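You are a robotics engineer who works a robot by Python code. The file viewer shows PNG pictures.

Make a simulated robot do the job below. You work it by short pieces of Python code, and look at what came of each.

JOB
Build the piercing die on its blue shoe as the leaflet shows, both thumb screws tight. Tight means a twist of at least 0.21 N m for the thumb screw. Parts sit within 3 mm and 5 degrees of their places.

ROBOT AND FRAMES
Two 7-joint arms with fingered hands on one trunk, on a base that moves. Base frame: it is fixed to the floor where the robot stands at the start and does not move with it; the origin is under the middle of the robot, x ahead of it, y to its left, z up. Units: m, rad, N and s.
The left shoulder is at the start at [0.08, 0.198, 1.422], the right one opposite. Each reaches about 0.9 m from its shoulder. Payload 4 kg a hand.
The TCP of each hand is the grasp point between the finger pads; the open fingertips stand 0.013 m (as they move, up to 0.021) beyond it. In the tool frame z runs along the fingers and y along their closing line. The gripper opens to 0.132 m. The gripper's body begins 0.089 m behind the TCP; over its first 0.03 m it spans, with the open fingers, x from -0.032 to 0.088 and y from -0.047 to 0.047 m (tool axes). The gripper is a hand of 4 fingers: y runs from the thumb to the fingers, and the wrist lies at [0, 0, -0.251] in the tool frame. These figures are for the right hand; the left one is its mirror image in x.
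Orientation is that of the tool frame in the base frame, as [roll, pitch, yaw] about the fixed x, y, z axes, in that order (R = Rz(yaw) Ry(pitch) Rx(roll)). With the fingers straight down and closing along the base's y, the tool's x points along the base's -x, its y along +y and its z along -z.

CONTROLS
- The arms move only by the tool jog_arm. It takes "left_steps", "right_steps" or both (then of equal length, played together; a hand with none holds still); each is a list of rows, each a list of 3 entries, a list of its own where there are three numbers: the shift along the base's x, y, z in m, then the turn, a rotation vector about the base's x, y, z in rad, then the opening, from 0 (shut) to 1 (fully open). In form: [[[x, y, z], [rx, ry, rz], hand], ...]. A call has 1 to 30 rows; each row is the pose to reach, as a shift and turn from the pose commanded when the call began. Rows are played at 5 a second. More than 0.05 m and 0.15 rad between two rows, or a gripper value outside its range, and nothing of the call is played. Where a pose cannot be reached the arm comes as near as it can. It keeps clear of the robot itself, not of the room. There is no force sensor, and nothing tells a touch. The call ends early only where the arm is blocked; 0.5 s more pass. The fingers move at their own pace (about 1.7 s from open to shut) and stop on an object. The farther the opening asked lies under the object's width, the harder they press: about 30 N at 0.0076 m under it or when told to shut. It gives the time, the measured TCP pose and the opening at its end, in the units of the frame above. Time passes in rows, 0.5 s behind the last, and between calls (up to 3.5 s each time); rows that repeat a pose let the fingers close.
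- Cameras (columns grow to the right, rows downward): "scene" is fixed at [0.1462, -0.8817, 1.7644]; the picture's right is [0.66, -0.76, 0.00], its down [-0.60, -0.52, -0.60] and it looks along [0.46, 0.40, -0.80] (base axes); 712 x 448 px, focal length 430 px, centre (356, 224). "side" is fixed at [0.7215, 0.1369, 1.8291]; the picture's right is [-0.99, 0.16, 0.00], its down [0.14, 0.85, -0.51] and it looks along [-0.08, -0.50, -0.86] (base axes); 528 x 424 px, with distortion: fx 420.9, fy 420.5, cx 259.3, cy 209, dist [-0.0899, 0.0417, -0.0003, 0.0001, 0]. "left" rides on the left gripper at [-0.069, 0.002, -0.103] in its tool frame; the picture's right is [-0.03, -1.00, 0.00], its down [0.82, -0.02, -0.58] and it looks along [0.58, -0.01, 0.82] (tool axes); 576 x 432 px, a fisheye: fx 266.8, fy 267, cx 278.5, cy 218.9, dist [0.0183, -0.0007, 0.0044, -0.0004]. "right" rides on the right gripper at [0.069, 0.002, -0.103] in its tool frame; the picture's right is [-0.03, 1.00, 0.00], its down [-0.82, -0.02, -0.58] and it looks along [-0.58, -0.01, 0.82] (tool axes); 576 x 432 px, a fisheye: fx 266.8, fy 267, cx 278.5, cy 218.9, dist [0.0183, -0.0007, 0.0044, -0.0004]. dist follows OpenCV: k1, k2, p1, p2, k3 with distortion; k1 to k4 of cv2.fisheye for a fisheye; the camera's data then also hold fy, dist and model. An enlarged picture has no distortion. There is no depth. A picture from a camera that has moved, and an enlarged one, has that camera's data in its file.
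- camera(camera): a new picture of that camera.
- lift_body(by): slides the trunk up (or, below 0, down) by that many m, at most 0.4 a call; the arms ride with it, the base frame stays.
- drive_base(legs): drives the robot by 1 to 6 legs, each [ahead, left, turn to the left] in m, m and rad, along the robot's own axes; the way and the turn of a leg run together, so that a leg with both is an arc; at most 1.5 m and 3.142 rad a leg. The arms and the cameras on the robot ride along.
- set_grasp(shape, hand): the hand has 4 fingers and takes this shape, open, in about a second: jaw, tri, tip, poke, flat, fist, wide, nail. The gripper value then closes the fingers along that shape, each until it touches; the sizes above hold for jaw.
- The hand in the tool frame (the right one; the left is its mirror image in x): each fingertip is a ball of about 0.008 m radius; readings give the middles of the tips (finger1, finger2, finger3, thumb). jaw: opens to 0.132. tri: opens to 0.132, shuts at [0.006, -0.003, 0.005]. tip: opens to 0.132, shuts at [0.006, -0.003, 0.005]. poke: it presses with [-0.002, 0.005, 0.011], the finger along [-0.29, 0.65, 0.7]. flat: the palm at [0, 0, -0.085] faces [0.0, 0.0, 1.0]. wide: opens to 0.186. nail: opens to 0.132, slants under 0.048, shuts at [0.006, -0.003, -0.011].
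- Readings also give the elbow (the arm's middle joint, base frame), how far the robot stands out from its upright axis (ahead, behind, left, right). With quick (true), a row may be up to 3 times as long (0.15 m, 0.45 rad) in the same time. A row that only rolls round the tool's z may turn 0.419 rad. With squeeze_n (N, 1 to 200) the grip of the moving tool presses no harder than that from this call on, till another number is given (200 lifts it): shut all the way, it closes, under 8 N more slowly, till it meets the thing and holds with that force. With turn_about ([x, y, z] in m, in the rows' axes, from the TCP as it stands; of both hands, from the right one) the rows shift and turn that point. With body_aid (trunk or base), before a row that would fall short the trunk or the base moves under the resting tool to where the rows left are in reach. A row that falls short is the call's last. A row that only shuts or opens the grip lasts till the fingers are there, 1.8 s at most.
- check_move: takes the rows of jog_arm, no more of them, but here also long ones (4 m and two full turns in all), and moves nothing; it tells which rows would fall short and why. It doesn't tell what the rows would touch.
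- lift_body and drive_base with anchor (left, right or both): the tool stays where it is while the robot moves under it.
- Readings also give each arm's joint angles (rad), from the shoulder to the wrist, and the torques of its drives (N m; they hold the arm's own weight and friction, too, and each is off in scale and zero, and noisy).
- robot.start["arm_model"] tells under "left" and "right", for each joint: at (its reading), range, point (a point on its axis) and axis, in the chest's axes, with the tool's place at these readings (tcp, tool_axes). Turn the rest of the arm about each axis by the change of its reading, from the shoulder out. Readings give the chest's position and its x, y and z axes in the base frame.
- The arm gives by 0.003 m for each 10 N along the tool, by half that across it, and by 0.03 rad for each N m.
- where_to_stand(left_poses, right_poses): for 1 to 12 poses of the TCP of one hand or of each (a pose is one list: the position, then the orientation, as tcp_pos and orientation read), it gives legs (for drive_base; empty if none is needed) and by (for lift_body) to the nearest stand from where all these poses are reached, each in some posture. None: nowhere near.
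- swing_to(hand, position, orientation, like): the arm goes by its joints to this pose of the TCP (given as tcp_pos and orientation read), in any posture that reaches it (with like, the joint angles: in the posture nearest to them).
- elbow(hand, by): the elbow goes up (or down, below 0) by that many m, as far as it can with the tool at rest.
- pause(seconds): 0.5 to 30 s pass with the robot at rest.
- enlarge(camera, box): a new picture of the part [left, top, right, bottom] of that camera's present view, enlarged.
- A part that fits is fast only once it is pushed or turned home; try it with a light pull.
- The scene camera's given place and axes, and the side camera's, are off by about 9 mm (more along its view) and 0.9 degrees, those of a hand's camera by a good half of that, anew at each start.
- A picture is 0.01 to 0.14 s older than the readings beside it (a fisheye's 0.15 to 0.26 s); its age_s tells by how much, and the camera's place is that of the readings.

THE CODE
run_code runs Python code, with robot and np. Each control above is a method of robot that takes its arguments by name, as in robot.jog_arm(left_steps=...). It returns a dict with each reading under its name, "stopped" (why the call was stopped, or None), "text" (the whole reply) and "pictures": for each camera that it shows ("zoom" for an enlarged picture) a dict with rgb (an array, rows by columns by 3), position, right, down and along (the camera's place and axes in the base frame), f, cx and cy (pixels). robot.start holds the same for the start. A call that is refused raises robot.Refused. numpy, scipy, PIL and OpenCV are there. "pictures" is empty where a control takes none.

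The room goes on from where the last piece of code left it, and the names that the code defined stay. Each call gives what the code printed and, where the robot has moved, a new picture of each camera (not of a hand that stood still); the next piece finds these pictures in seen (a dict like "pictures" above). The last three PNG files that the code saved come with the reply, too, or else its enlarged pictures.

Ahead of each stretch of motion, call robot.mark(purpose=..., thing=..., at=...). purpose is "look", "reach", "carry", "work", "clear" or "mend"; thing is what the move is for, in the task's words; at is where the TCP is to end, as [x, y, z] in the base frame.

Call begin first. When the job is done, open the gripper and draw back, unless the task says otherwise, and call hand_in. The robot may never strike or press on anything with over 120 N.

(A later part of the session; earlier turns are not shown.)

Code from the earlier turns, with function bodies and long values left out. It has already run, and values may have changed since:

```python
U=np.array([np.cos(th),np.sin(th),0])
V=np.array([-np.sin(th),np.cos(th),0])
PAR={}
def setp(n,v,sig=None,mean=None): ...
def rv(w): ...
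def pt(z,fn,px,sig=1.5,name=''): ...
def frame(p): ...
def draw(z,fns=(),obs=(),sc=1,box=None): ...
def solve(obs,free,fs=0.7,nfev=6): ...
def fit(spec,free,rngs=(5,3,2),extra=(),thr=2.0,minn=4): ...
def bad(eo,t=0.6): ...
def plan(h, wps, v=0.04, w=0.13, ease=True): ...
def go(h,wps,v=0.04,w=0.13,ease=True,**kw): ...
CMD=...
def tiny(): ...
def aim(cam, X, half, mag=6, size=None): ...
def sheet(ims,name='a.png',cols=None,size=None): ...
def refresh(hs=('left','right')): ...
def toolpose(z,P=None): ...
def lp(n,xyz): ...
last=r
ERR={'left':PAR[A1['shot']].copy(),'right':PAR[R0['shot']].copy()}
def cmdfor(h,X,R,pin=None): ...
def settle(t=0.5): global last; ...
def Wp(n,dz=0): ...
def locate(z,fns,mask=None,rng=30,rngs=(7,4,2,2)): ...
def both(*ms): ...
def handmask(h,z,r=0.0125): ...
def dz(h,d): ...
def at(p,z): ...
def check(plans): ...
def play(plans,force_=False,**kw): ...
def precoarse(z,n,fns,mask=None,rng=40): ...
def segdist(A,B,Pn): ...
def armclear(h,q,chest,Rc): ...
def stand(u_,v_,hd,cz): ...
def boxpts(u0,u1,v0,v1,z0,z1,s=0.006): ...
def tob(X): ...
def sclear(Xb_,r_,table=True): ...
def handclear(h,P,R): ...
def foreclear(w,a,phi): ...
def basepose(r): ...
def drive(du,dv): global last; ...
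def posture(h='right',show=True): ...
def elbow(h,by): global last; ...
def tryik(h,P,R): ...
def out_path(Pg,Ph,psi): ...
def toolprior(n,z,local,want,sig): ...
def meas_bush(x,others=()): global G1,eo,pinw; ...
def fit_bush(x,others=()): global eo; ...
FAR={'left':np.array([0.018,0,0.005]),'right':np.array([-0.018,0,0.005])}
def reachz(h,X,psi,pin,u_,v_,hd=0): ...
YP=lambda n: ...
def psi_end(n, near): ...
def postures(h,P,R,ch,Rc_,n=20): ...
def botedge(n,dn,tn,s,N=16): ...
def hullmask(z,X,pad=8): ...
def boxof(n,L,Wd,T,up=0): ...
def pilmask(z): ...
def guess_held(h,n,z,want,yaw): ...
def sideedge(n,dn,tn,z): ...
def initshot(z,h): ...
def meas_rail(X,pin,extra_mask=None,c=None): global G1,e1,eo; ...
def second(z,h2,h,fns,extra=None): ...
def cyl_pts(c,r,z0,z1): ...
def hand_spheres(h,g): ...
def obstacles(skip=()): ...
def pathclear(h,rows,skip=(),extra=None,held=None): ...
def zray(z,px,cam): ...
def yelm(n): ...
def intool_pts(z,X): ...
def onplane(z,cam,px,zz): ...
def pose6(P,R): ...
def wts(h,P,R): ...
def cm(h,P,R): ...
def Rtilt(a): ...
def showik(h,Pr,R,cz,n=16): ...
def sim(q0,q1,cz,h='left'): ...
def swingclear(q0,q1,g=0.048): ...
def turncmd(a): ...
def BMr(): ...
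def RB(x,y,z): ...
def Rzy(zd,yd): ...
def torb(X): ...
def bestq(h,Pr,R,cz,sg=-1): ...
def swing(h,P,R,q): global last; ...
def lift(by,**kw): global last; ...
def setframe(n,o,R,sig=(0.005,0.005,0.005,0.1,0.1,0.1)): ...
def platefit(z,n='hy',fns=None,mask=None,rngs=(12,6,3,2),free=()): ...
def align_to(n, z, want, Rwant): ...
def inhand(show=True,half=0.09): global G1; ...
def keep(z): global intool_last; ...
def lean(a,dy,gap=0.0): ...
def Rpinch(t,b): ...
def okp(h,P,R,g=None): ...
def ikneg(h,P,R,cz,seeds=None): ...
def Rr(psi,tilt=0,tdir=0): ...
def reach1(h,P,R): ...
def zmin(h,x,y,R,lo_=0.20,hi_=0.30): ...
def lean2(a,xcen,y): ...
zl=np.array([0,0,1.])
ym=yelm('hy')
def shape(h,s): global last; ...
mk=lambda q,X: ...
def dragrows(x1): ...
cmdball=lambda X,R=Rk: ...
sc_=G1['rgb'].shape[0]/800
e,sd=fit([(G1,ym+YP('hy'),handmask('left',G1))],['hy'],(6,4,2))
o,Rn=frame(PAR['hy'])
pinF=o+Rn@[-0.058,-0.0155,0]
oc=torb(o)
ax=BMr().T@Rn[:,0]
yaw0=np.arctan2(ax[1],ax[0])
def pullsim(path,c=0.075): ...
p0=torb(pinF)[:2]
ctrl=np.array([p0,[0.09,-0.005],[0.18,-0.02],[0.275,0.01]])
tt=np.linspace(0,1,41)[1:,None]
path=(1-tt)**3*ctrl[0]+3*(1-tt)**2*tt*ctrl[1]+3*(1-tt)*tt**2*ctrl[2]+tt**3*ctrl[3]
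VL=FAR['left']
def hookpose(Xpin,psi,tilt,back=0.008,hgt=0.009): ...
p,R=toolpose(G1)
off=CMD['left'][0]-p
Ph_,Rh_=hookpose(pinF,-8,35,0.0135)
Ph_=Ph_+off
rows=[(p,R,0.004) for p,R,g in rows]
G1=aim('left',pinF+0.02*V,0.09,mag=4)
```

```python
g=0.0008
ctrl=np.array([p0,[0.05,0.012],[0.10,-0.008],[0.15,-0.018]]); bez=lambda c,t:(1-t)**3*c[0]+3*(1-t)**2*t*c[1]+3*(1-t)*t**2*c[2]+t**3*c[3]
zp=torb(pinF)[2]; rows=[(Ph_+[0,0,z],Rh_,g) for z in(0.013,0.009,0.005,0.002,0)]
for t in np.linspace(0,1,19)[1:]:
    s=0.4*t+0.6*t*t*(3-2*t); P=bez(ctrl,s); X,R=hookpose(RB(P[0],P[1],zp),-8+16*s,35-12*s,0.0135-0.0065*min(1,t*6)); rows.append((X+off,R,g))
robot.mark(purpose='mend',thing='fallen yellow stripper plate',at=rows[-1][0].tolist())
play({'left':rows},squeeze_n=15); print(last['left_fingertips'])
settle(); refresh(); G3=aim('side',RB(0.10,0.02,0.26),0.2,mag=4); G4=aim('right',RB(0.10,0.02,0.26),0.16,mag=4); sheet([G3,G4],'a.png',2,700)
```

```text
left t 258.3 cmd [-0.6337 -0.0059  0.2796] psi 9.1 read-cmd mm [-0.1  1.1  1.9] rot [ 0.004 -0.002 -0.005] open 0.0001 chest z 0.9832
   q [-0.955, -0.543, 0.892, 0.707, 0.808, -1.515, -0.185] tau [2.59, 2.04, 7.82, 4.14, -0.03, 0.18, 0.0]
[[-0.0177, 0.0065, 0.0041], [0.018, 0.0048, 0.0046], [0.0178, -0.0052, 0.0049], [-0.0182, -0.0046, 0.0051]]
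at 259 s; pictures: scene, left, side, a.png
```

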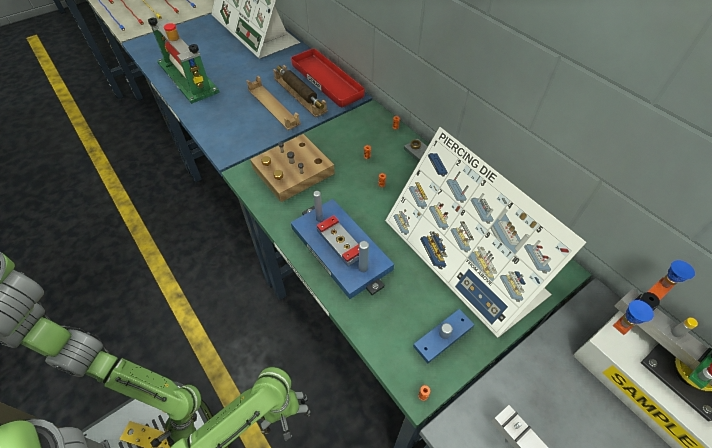

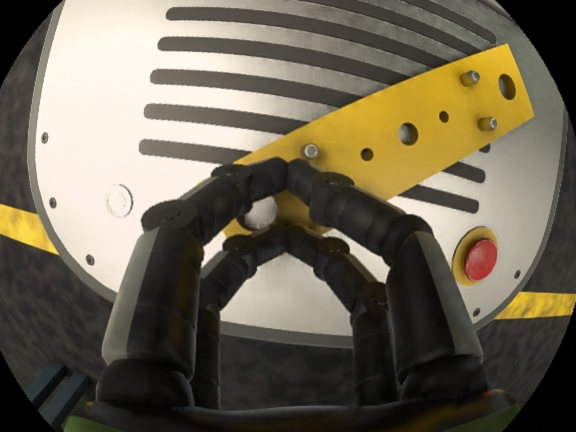

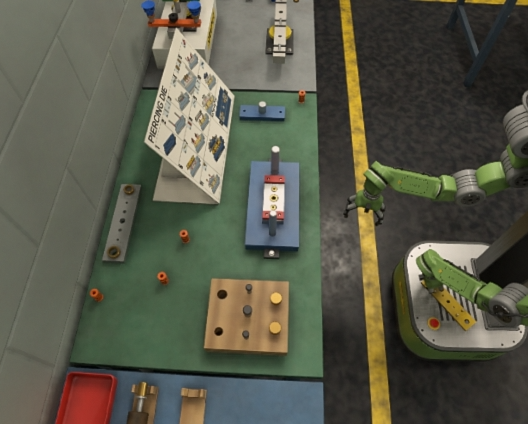

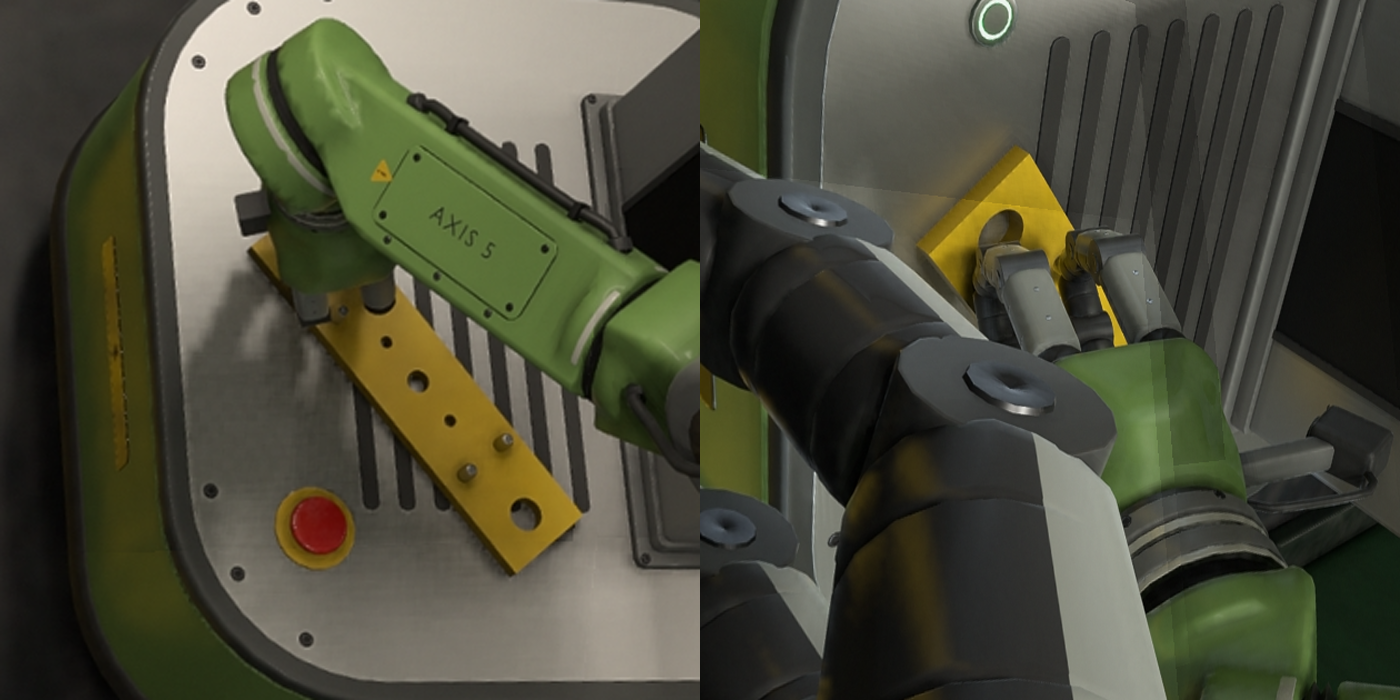

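```python
G1=aim('left',RB(0.085,0.05,0.258),0.13,mag=4); initshot(G1,'left')
xl=BMr()@[np.cos(np.radians(125)),np.sin(np.radians(125)),0]; setframe('hy',RB(0.085,0.045,0.2585),np.stack([xl,np.cross(zl,xl),zl],1),(0.03,0.03,0.002,0.3,0.005,0.005))
s3=G3['rgb'].shape[0]/700
solve([pt(G3,lp('hy',l),np.array(a)*s3,1.0) for l,a in(([0.0981,0,0],(525,513)),([0,0,0],(418,380)),([0.12,0.029,0],(581,515)),([0.12,-0.029,0],(513,574)))],['hy']); print(torb(Wp('hy')))
precoarse(G1,'hy',ym,handmask('left',G1),rng=30)
e,sd=fit([(G1,ym+YP('hy'),handmask('left',G1))],['hy'],(6,4,2)); o,Rn=frame(PAR['hy']); pinF=o+Rn@[-0.058,-0.0155,0]
oc=torb(o); ax=BMr().T@Rn[:,0]; yaw0=np.arctan2(ax[1],ax[0]); print(oc,np.degrees(yaw0),torb(pinF),bad(e))
p,R=toolpose(G1); print('notch',torb(p+R@VL))
sheet([draw(G1,ym+YP('hy'),e)],'a.png',1,900)
```

```text
[0.0746 0.0407 0.2585]
[0.0737 0.0411 0.2579] 127.29568837029706 [0.1212 0.0044 0.2578] [('left6', 0.7), ('left7', 0.7), ('left8', 0.9), ('left9', 0.7), ('left10', 0.8)]
notch [ 0.1431 -0.019   0.2679]
at 259 s; pictures: a.png
```

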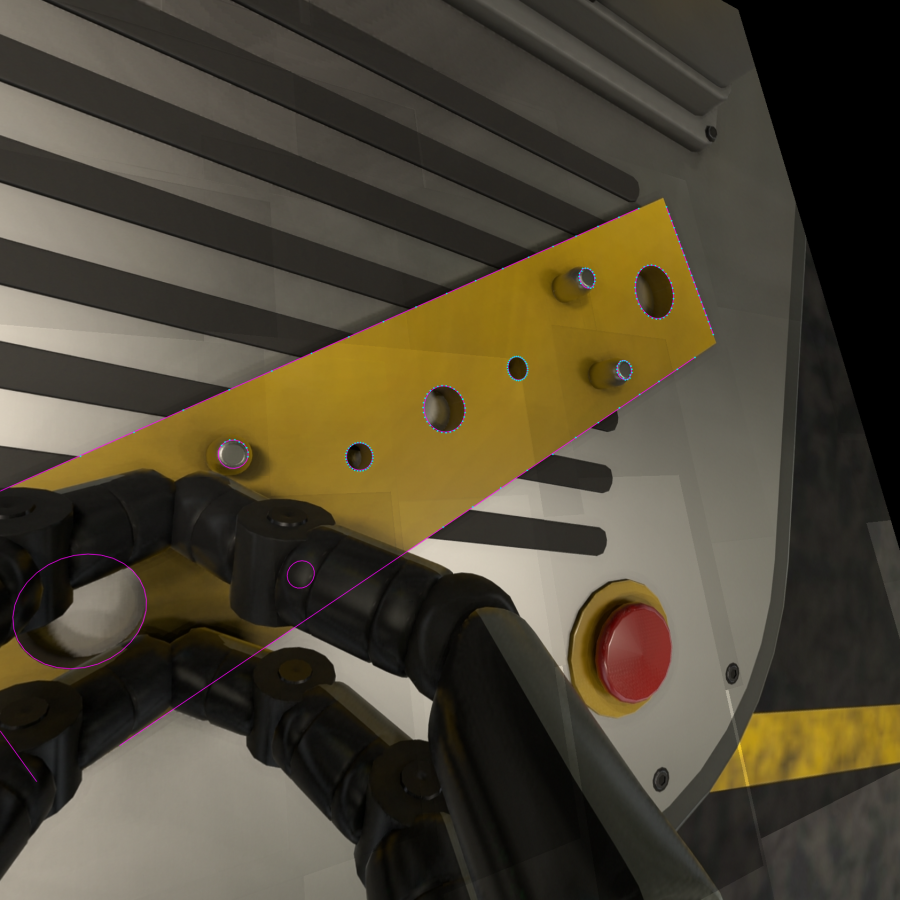

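```python
p0=torb(pinF)[:2]; zp=torb(pinF)[2]+0.0005; off=CMD['left'][0]-p
ctrl=np.array([p0,[0.17,-0.012],[0.225,-0.024],[0.28,-0.022]]); path=np.array([bez(ctrl,t) for t in np.linspace(0,1,31)[1:]])
for c in(0.065,0.08): print(np.round(pullsim(path,c)[[0,6,12,18,24,29]],3))
g=0.003; Ph_,Rh_=hookpose(RB(*p0,zp),-18,25,0.014); Ph_=Ph_+off
rows=plan('left',[(dz('left',0.016),None,g,0.01),(Ph_+[0,0,0.016],Rh_,g,0.012),(Ph_,None,g,0.005)]); rows=[(a,b,g) for a,b,_ in rows]; print(len(rows))
robot.mark(purpose='mend',thing='fallen yellow stripper plate',at=Ph_.tolist())
play({'left':rows}); print(last['left_fingertips'])
```

```text
[[  0.126   0.003   0.078   0.039  38.051 -26.96    0.074   0.054]
 [  0.156  -0.006   0.106   0.026  42.452 -23.365   0.064   0.05 ]
 [  0.188  -0.014   0.135   0.015  46.706 -19.533   0.055   0.069]
 [  0.22   -0.019   0.165   0.005  50.924 -15.384   0.049   0.088]
 [  0.253  -0.022   0.196  -0.002  55.23  -10.821   0.044   0.105]
 [  0.28   -0.022   0.222  -0.005  58.974  -6.634   0.044   0.116]]
[[  0.126   0.003   0.078   0.039  37.886 -25.021   0.073   0.054]
 [  0.156  -0.006   0.106   0.027  41.428 -21.854   0.062   0.049]
 [  0.188  -0.014   0.136   0.016  45.    -18.328   0.052   0.068]
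 [  0.22   -0.019   0.166   0.008  48.663 -14.373   0.043   0.088]
 [  0.253  -0.022   0.197   0.001  52.493  -9.909   0.035   0.106]
 [  0.28   -0.022   0.223  -0.002  55.872  -5.743   0.036   0.12 ]]
10
left t 261.1 cmd [-0.6685  0.0276  0.2794] psi 343.1 read-cmd mm [ 0.7 -0.1  2.6] rot [ 0.003 -0.003  0.003] open 0.0047 chest z 0.9833
   q [-1.089, -0.55, 0.887, 0.71, 0.798, -1.646, -0.408] tau [2.09, 0.91, 7.64, 4.15, -0.31, 0.39, 0.01]
[[-0.0184, 0.0098, 0.005], [0.0178, 0.009, 0.0047], [0.018, -0.009, 0.0054], [-0.0181, -0.01, 0.0057]]
at 261 s; pictures: scene, left, side
```

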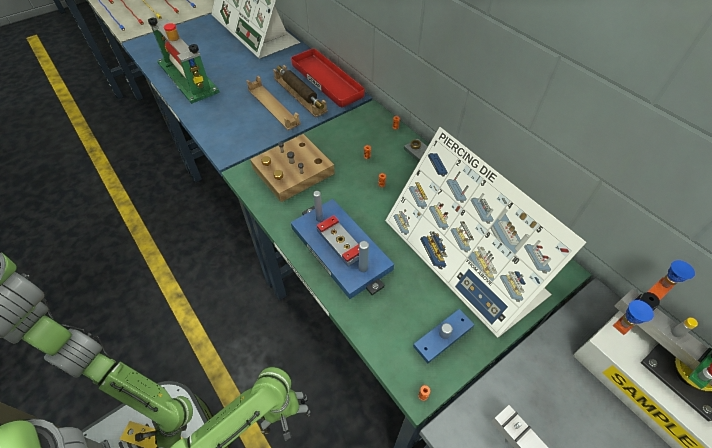

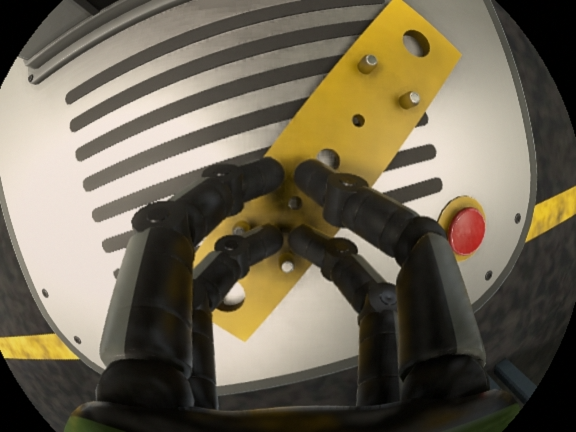

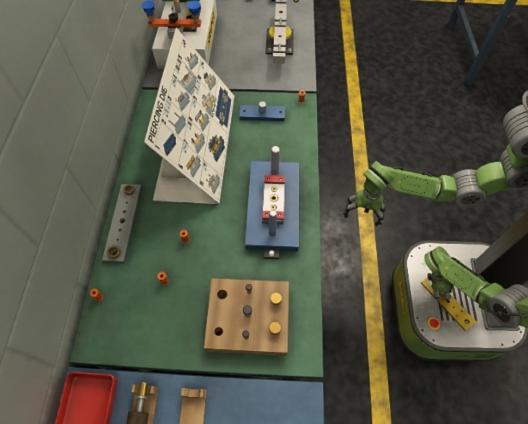

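```python
ctrl=np.array([p0,[0.17,-0.017],[0.235,-0.045],[0.287,-0.02]]); path=np.array([bez(ctrl,t) for t in np.linspace(0,1,31)[1:]])
S_=pullsim(path,0.072); print(np.round(S_[[0,6,12,18,24,29]],3))
rows=[]
for t in np.linspace(0,1,23)[1:]:
    s=0.4*t+0.6*t*t*(3-2*t); P=bez(ctrl,s); ps=np.interp(s,np.linspace(0,1,31)[1:],S_[:,5])*0.7+1
    X,R=hookpose(RB(P[0],P[1],zp),-18+(ps+18)*min(1,t*5),25-10*s,0.014-0.007*min(1,t*6)); rows.append((X+off,R,g))
robot.mark(purpose='mend',thing='fallen yellow stripper plate',at=rows[-1][0].tolist())
play({'left':rows}); print(last['left_fingertips'])
settle(); refresh(); G3=aim('side',RB(0.2,0.0,0.26),0.2,mag=4); G4=aim('right',RB(0.24,0.0,0.26),0.16,mag=4); sheet([G3,G4],'a.png',2,700)
```

```text
[[  0.126   0.002   0.078   0.039  37.81  -29.292   0.074   0.053]
 [  0.158  -0.011   0.108   0.023  40.888 -26.803   0.063   0.046]
 [  0.191  -0.022   0.14    0.008  44.298 -22.224   0.053   0.064]
 [  0.226  -0.029   0.172  -0.002  48.566 -14.843   0.046   0.084]
 [  0.26   -0.028   0.204  -0.007  54.3    -3.327   0.042   0.104]
 [  0.287  -0.02    0.229  -0.005  60.73   10.322   0.046   0.119]]
left t 265.8 cmd [-0.4981 -0.0057  0.2768] psi 9.3 read-cmd mm [ 0.6 -1.2  2.2] rot [-0.001  0.001 -0.004] open 0.0045 chest z 0.9832
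   q [-0.71, -0.248, 0.761, 0.585, 0.651, -1.52, -0.356] tau [2.06, 5.05, 9.21, 4.14, 0.01, -0.06, 0.02]
[[-0.0184, 0.0098, 0.005], [0.0183, 0.0095, 0.005], [0.0183, -0.0106, 0.0059], [-0.0181, -0.01, 0.0057]]
at 266 s; pictures: scene, left, side, a.png
```

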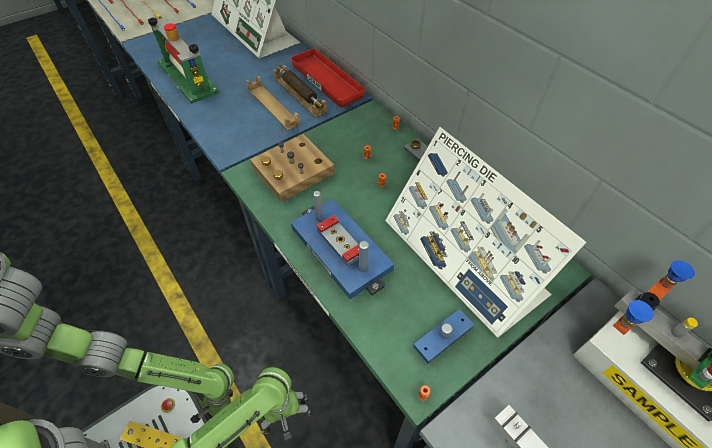

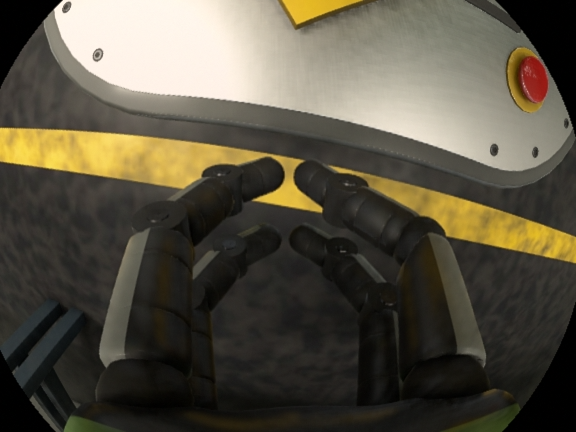

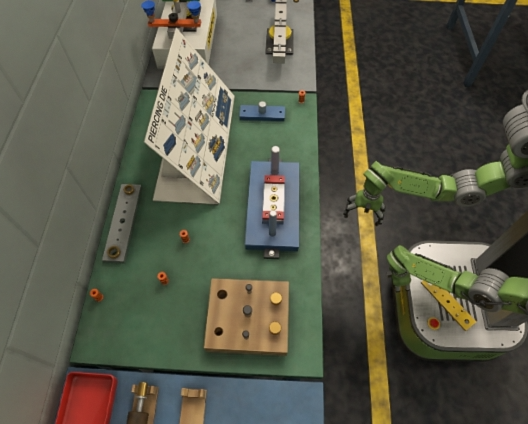

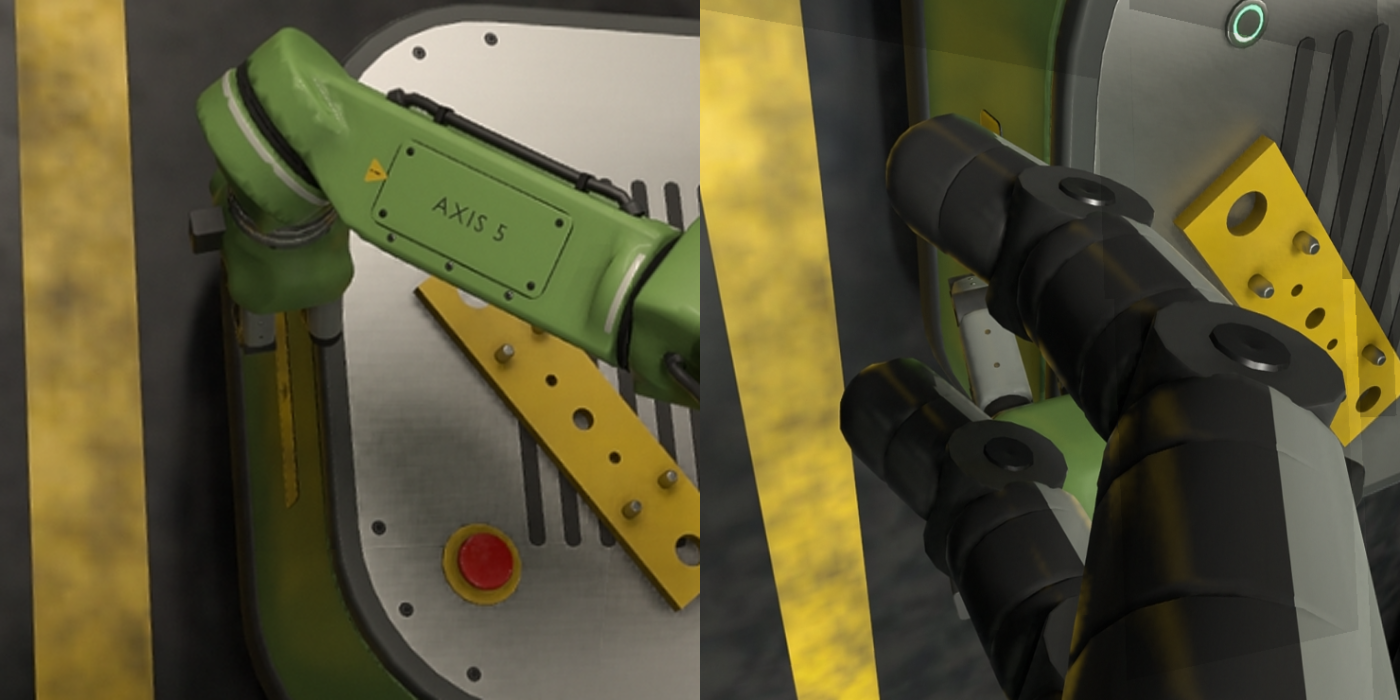

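```python
zp=torb(pinF)[2]
Ph_,Rh_=hookpose(RB(*p0,zp),-28,25,0.016,0.0078); Ph_=Ph_+off
rows=plan('left',[(dz('left',0.015)-0.03*U,None,0.0),(Ph_+[0,0,0.02],Rh_,0.0),(Ph_,None,0.0,0.005)]); rows=[(a,b,0.0) for a,b,_ in rows]
def pullrow(s,back=0.010):
    P=bez(ctrl,s); ps=np.interp(s,np.linspace(0,1,31)[1:],S_[:,5]); X,R=hookpose(RB(P[0],P[1],zp),ps,25-10*s,back,0.0078); return (X+off,R,0.0)
rows+=[pullrow(0,0.013),pullrow(0.01),pullrow(0.04),pullrow(0.08),pullrow(0.13),pullrow(0.18)]
robot.mark(purpose='mend',thing='fallen yellow stripper plate',at=rows[-1][0].tolist())
play({'left':rows},squeeze_n=10); print(last['left_fingertips'])
refresh(); G4=aim('right',RB(0.13,0.0,0.26),0.07,mag=6); G1=aim('left',RB(0.14,0,0.26),0.06,mag=4); initshot(G1,'left'); sheet([draw(G1,ym+YP('hy')),G4],'a.png',2,700)
```

```text
left t 270.1 cmd [-0.6355  0.019   0.2773] psi 333.4 read-cmd mm [-4.9  2.6  2.4] rot [ 0.007  0.008 -0.005] open 0.0002 chest z 0.9832
   q [-1.066, -0.45, 0.852, 0.656, 0.74, -1.698, -0.553] tau [3.86, 7.77, 11.41, 6.78, -2.23, 2.24, -0.01]
[[-0.0179, 0.0062, 0.0048], [0.0179, 0.0052, 0.0039], [0.0178, -0.0032, 0.0042], [-0.0185, -0.0036, 0.0052]]
at 270 s; pictures: scene, left, side, a.png
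```

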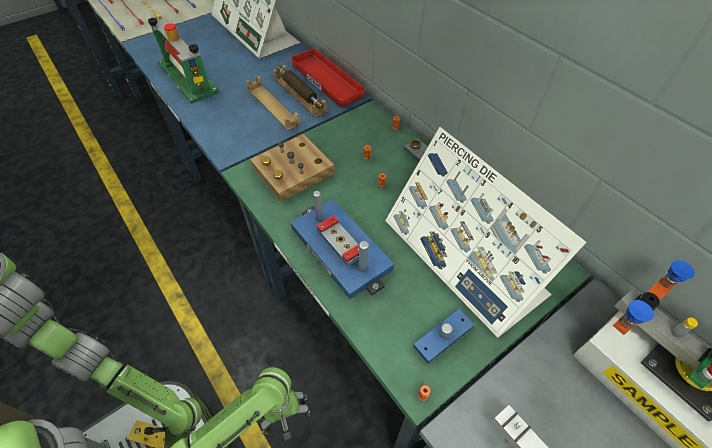

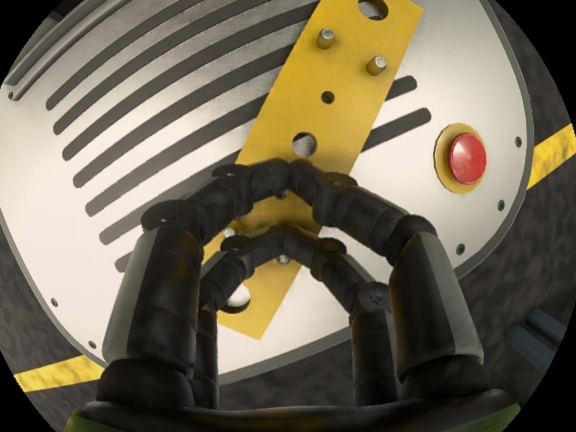

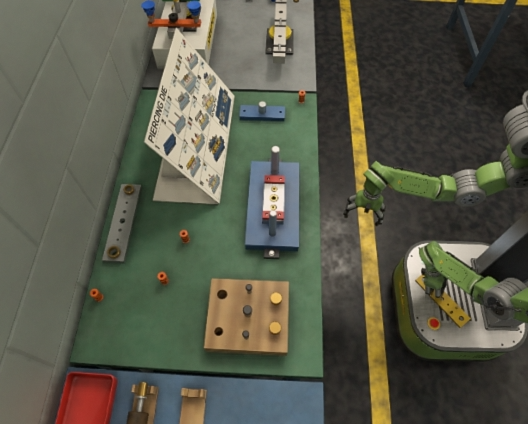

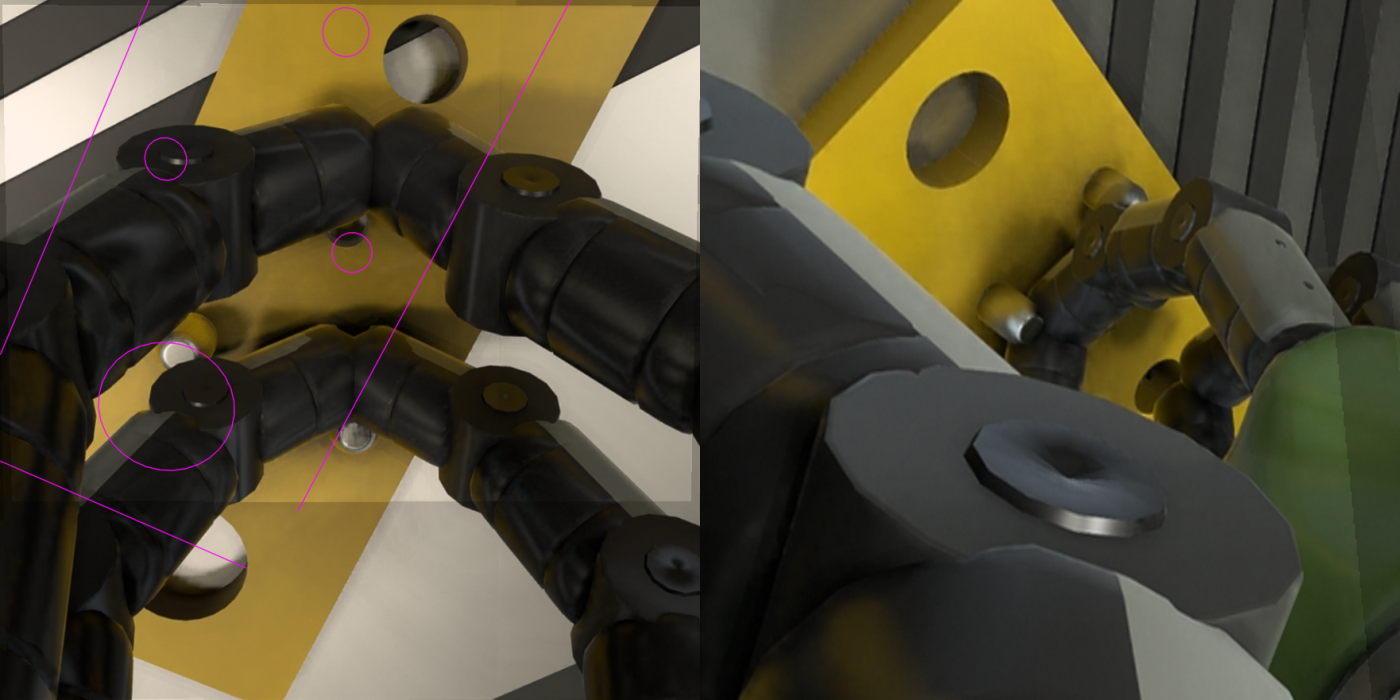

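```python
rows=[]
for t in np.linspace(0,1,19)[1:]:
    s=0.18+0.82*(0.5*t+0.5*t*t*(3-2*t)); rows.append(pullrow(s,0.006))
robot.mark(purpose='mend',thing='fallen yellow stripper plate',at=rows[-1][0].tolist())
play({'left':rows}); print(last['left_fingertips'])
refresh(); G3=aim('side',RB(0.2,0.0,0.26),0.2,mag=4); G4=aim('right',RB(0.24,0.0,0.26),0.16,mag=4); sheet([G3,G4],'a.png',2,700)
```

```text
left t 274.0 cmd [-0.497  -0.0063  0.2751] psi 11.4 read-cmd mm [-1.8 -0.2  2.2] rot [ 0.003  0.    -0.005] open 0.0002 chest z 0.9832
   q [-0.71, -0.258, 0.773, 0.578, 0.648, -1.508, -0.328] tau [4.28, 6.38, 9.62, 5.51, -1.79, 0.86, 0.02]
[[-0.0179, 0.0062, 0.0048], [0.0179, 0.0052, 0.0039], [0.0178, -0.0032, 0.0042], [-0.0185, -0.0036, 0.0052]]
at 274 s; pictures: scene, left, side, a.png
```

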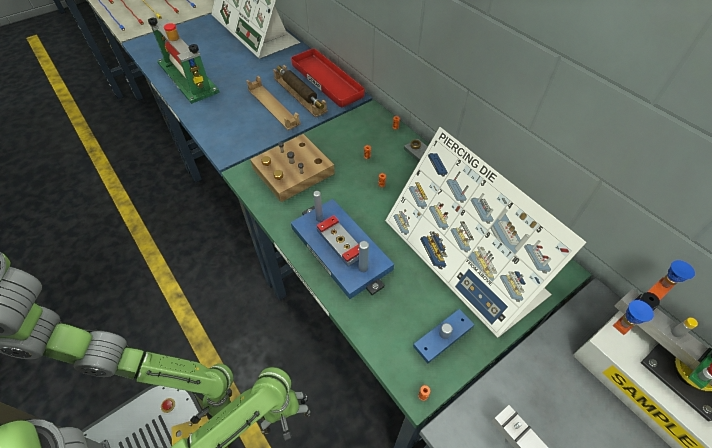

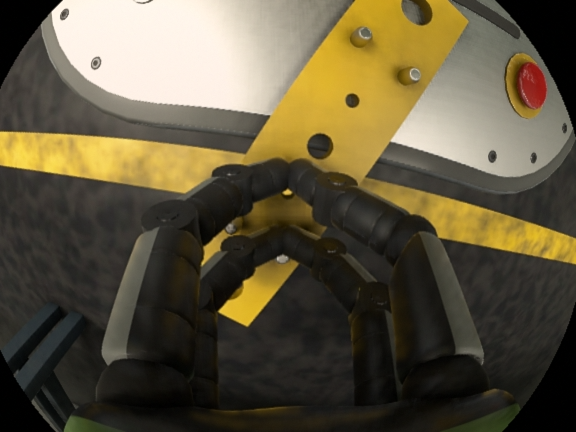

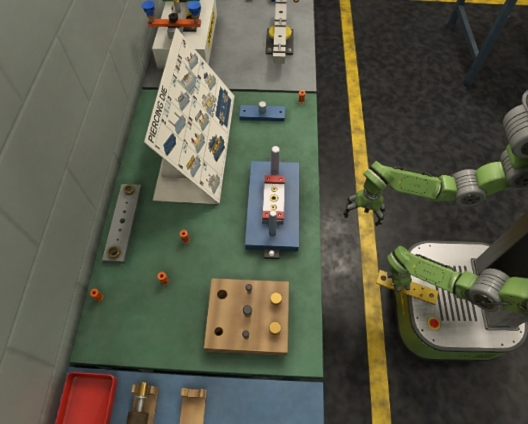

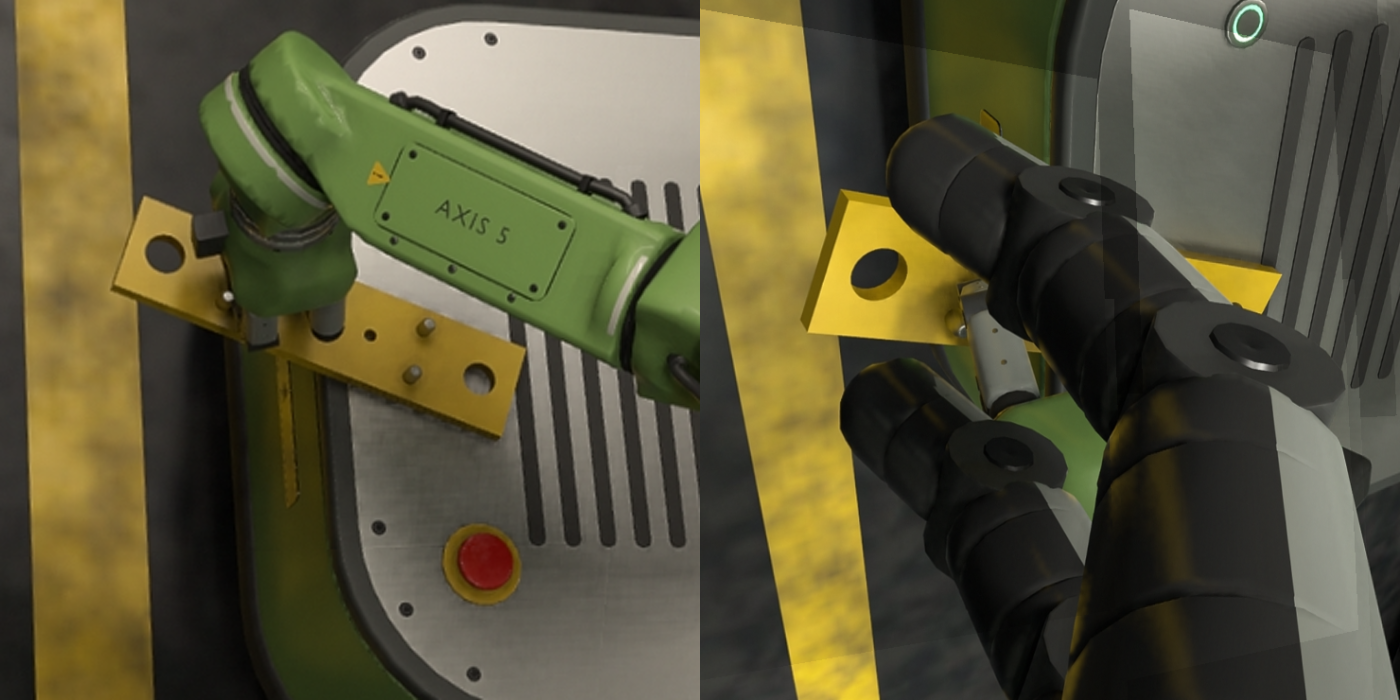

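```python
s3=G3['rgb'].shape[0]/700
xl=BMr()@[np.cos(np.radians(157)),np.sin(np.radians(157)),0]; setframe('hy',RB(0.229,-0.005,0.2585),np.stack([xl,np.cross(zl,xl),zl],1),(0.03,0.03,0.002,0.3,0.005,0.005))
solve([pt(G3,lp('hy',l),np.array(a)*s3,1.0) for l,a in(([0.0981,0,0],(479,379)),([-0.0981,0,0],(164,254)),([0.12,0.029,0],(525,349)),([-0.12,0.029,0],(145,196)))],['hy'])
o,Rn=frame(PAR['hy']); oc=torb(o); ax=BMr().T@Rn[:,0]; psf=np.degrees(np.arctan2(-ax[1],-ax[0])); print(oc,psf)
XA=o+Rn@[-0.105,0,-0.006]; RA=Rr(psf,15,psf+180); PA=XA-RA@FAR['right']; print(torb(XA))
RBh=Rr(psf,10,psf); PB=o+[0,0,0.085]-0.025*BMr()@[np.cos(np.radians(psf)),np.sin(np.radians(psf)),0]
pl=plan('left',[(dz('left',0.002)-0.008*U,None,0.0,0.005),(dz('left',0.025)-0.012*U,None,0.0,0.012),(PB,RBh,0.078)])
pr=[CMD['right']]*3+plan('right',[(at(PA,0.38)+0.03*U-0.03*V,Rr(psf-10,12,psf+180),0.078),(PA+[0,0,0.045],RA,None,0.025),(PA+[0,0,0.034],None,None,0.006)])
print(len(pl),len(pr),check({'left':pl,'right':pr+[(PA,RA,0.078)]})); tiny()
```

```text
[ 0.2288 -0.0155  0.2584] -20.59702859196083
[ 0.3271 -0.0525  0.2524]
10 20 (True, 'every row is in reach')
at 274 s; pictures: scene, side, t.png
```

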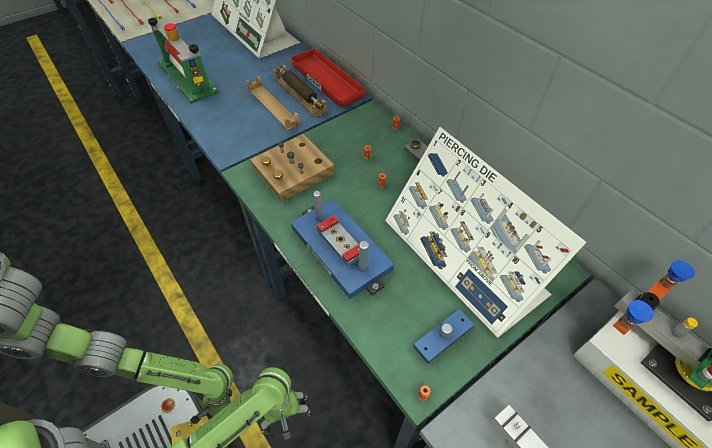

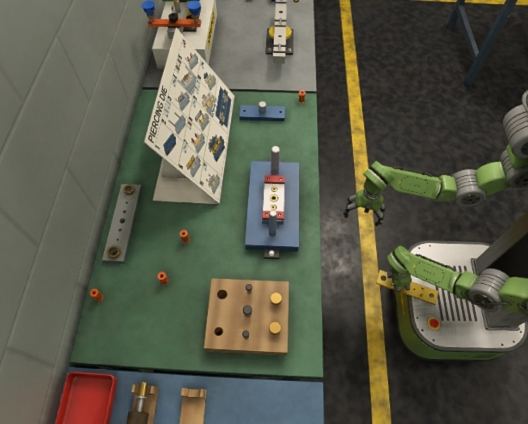

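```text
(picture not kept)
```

```python
robot.mark(purpose='mend',thing='fallen yellow stripper plate',at=PA.tolist())
play({'left':pl,'right':pr}); settle(); refresh()
G4=aim('right',o+Rn@[-0.07,0,0],0.08,mag=5); ERR['right']=np.zeros(6); initshot(G4,'right'); G1=aim('left',o,0.13,mag=4); initshot(G1,'left')
sheet([draw(G4,ym+YP('hy')),draw(G1,ym+YP('hy'))],'a.png',2,800)
```

```text
left t 279.2 cmd [-0.5571  0.0098  0.3434] psi 340.5 read-cmd mm [ 0.5 -0.5  2. ] rot [-0.002  0.001 -0.002] open 0.0779 chest z 0.9832
   q [-1.152, -0.888, 1.023, 1.138, 0.25, -1.36, -0.349] tau [2.39, -0.61, 8.07, 5.49, -0.35, 0.15, 0.0]
right t 279.2 cmd [-0.417  -0.0399  0.2866] psi 340.5 read-cmd mm [-0.2 -1.8  0.6] rot [-0.001  0.002  0.   ] open 0.077 chest z 0.9832
   q [-0.335, -0.11, 0.44, 0.887, 2.789, 1.709, -1.436] tau [-0.66, 9.31, 10.93, 3.96, 0.1, 0.49, 0.13]
at 280 s; pictures: scene, right, left, side, a.png
```

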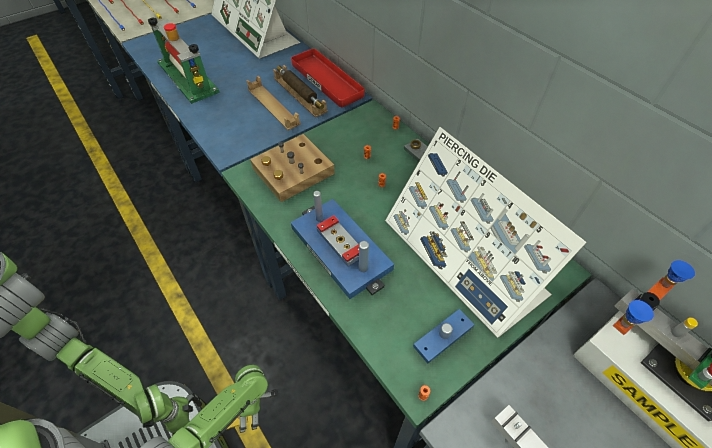

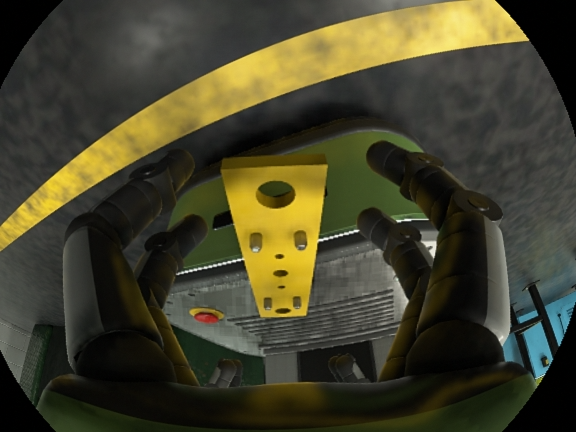

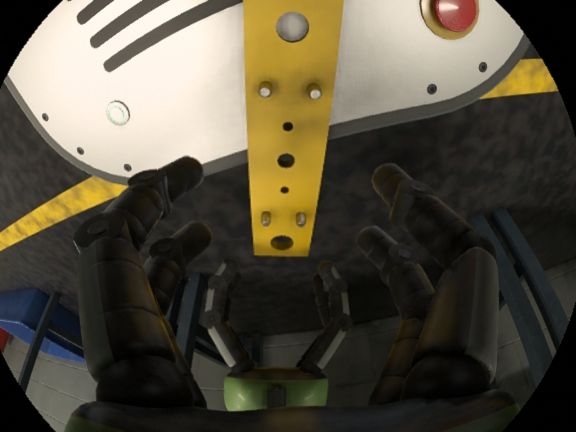

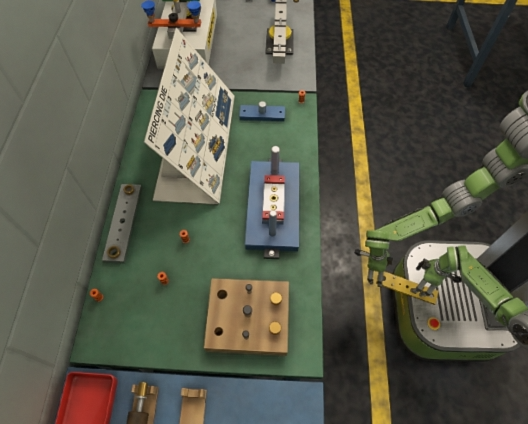

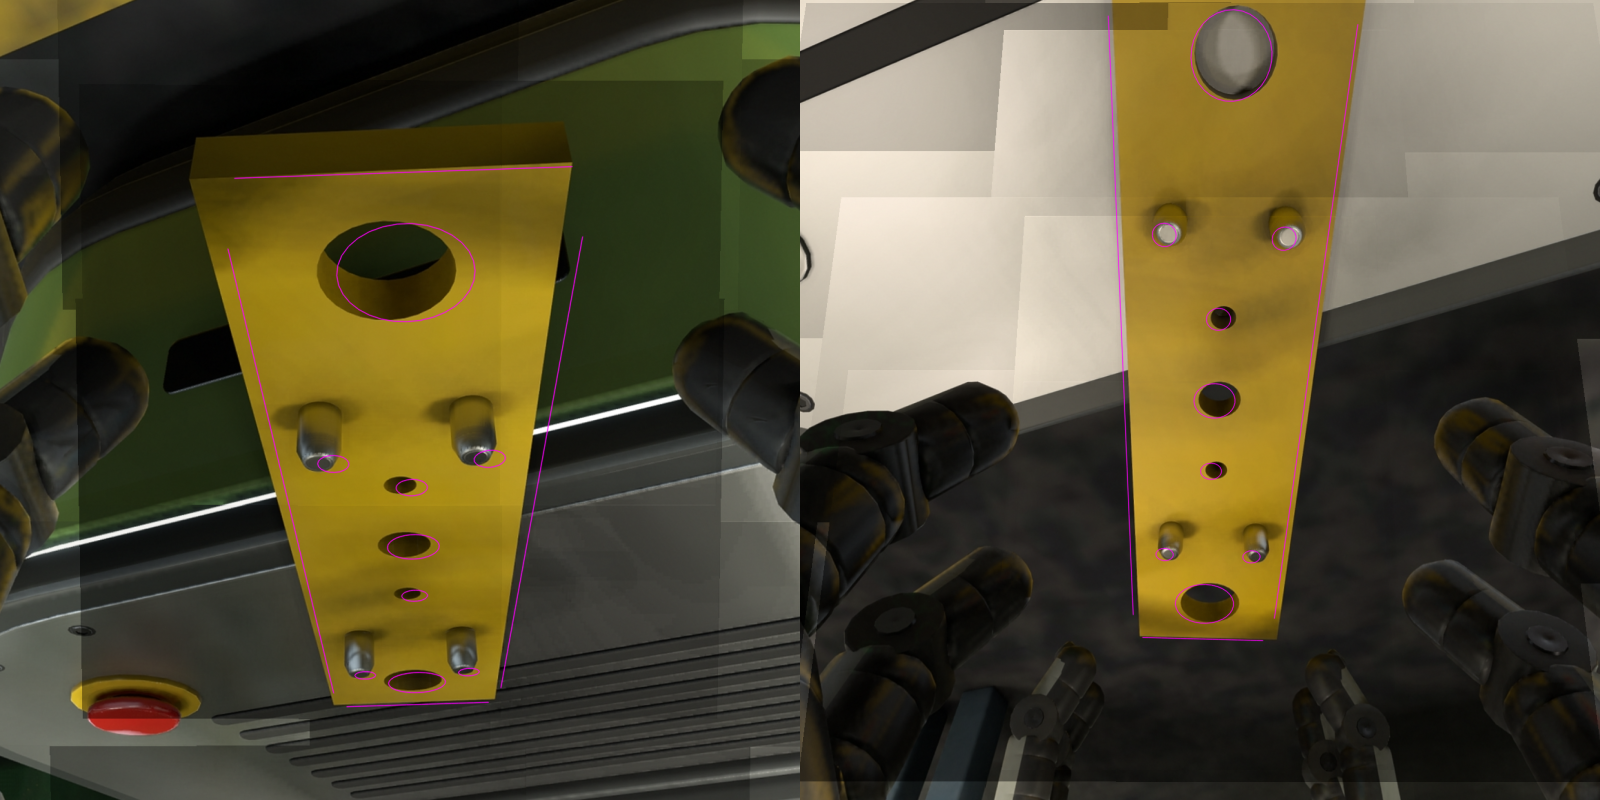

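```python
setp('hy',PAR['hy'].copy(),[0.01,0.01,0.005,0.05,0.02,0.02]); e=platefit(G1); o,Rn=frame(PAR['hy'])
e4=locate(G4,ym+YP('hy'),handmask('right',G4),rng=50); ERR['right']=PAR[G4['shot']].copy()
ax=BMr().T@Rn[:,0]; psf=np.degrees(np.arctan2(-ax[1],-ax[0])); XA=o+Rn@[-0.105,0,-0.006]; RA=Rr(psf,9,psf+180); PA=cmdfor('right',XA,RA,FAR['right'])
robot.mark(purpose='mend',thing='fallen yellow stripper plate',at=PA.tolist())
go('right',[(PA+[0,0,0.012],RA,0.074,0.012),(PA,None,None,0.005)])
play({'right':[(PA,RA,0.0)]*2},squeeze_n=30); print(last['right_fingertips'])
refresh(); G1b=aim('left',XA,0.05,mag=6); G4b=aim('right',XA,0.05,mag=4); sheet([G4b,G1b],'a.png',2,700)
```

```text
centre in tool [ 9.3 -1.6 87.8] axes in tool [[-0.984, 0.006, 0.176], [0.006, 1.0, 0.002], [-0.176, 0.003, -0.984]] [('left4', 1.1), ('left7', 0.7)]
locate ('right', 279.2) [ 1.7  3.9 -3.7 -1.3 -0.6  0.1] sd [1.2 0.8 0.3 0.1 0.1 0.1] n 308 med 0.28 coarse [-5 -5]
right t 281.3 cmd [-0.4158 -0.0367  0.2542] psi 340.8 read-cmd mm [-1.7 -0.8  1.5] rot [0.006 0.001 0.001] open 0.0735 chest z 0.9832
   q [-0.393, -0.093, 0.358, 0.874, 2.824, 1.496, -1.3] tau [-1.14, 9.66, 9.47, 3.55, 0.22, 0.26, 0.22]
right t 286.6 cmd [-0.4158 -0.0367  0.2542] psi 340.8 read-cmd mm [-3. -2. -0.] rot [ 0.005 -0.001  0.001] open 0.0175 chest z 0.9832
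   q [-0.393, -0.089, 0.356, 0.873, 2.826, 1.491, -1.299] tau [-1.01, 11.15, 11.83, 4.53, 0.15, 0.25, 0.19]
[[0.018, 0.0054, 0.0038], [-0.0193, 0.0341, 0.0049], [-0.0185, -0.0347, 0.0043], [0.0184, -0.0033, 0.0028]]
at 288 s; pictures: scene, right, side, a.png
```

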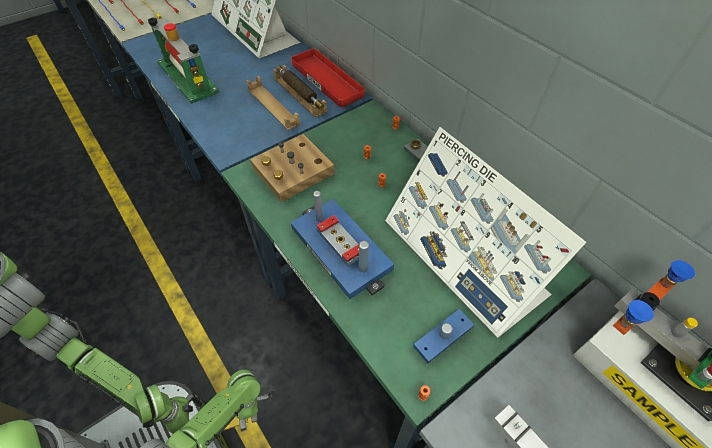

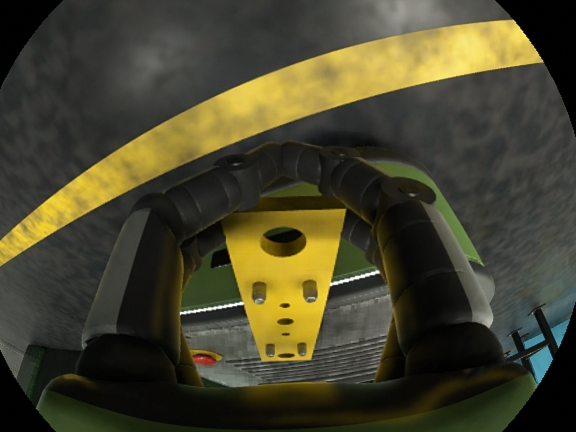

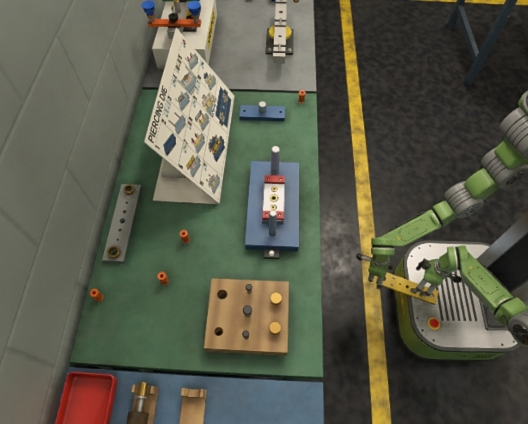

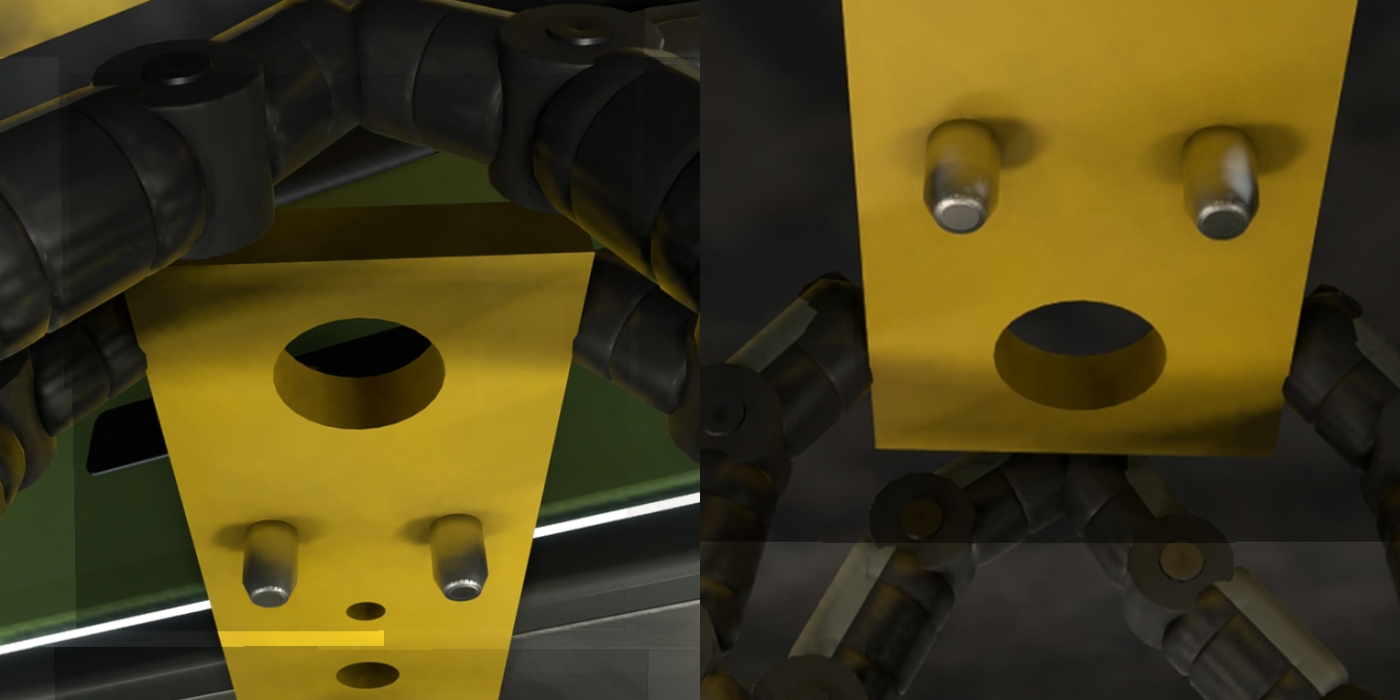

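```python
piv=o+Rn@[0.12,0,-0.0099]; al=np.radians(10.5); Q=lambda a:rv(Rn[:,1]*a)
print((Q(al)@(XA-piv)-(XA-piv)))
rows=[(PA+Q(al*s)@(XA-piv)-(XA-piv),RA,0.0) for s in(0.05,0.15,0.3,0.5,0.7,0.87,1)]
robot.mark(purpose='mend',thing='fallen yellow stripper plate',at=rows[-1][0].tolist())
play({'right':rows}); print(last['right_fingertips']); settle(); refresh()
setframe('hy',piv+Q(al)@(o-piv),Q(al)@Rn,(0.01,0.01,0.01,0.05,0.05,0.05))
G1=aim('left',Wp('hy'),0.125,mag=4); initshot(G1,'left'); e=platefit(G1,mask=both(handmask('left',G1),handmask('right',G1)))
sheet([draw(G1,ym+YP('hy'),e)],'a.png',1,800)
```

```text
[-0.0038  0.0022  0.0409]
right t 289.9 cmd [-0.42   -0.0353  0.2952] psi 340.8 read-cmd mm [-1.2 -0.5  0.3] rot [-0.    -0.007 -0.001] open 0.0175 chest z 0.9832
   q [-0.405, -0.22, 0.478, 1.016, 2.752, 1.655, -1.335] tau [-1.46, 10.16, 11.67, 4.55, 0.52, 0.76, 0.17]
[[0.018, 0.0054, 0.0038], [-0.0193, 0.0341, 0.0049], [-0.0178, -0.0318, 0.0049], [0.0184, -0.0033, 0.0028]]
centre in tool [10.6 -1.9 67.2] axes in tool [[-1.0, 0.006, -0.004], [0.006, 1.0, 0.003], [0.004, 0.003, -1.0]] [('left4', 1.0), ('left7', 0.8), ('left9', 1.0), ('left10', 0.8), ('left11', 1.0)]
at 294 s; pictures: scene, right, side, a.png
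```

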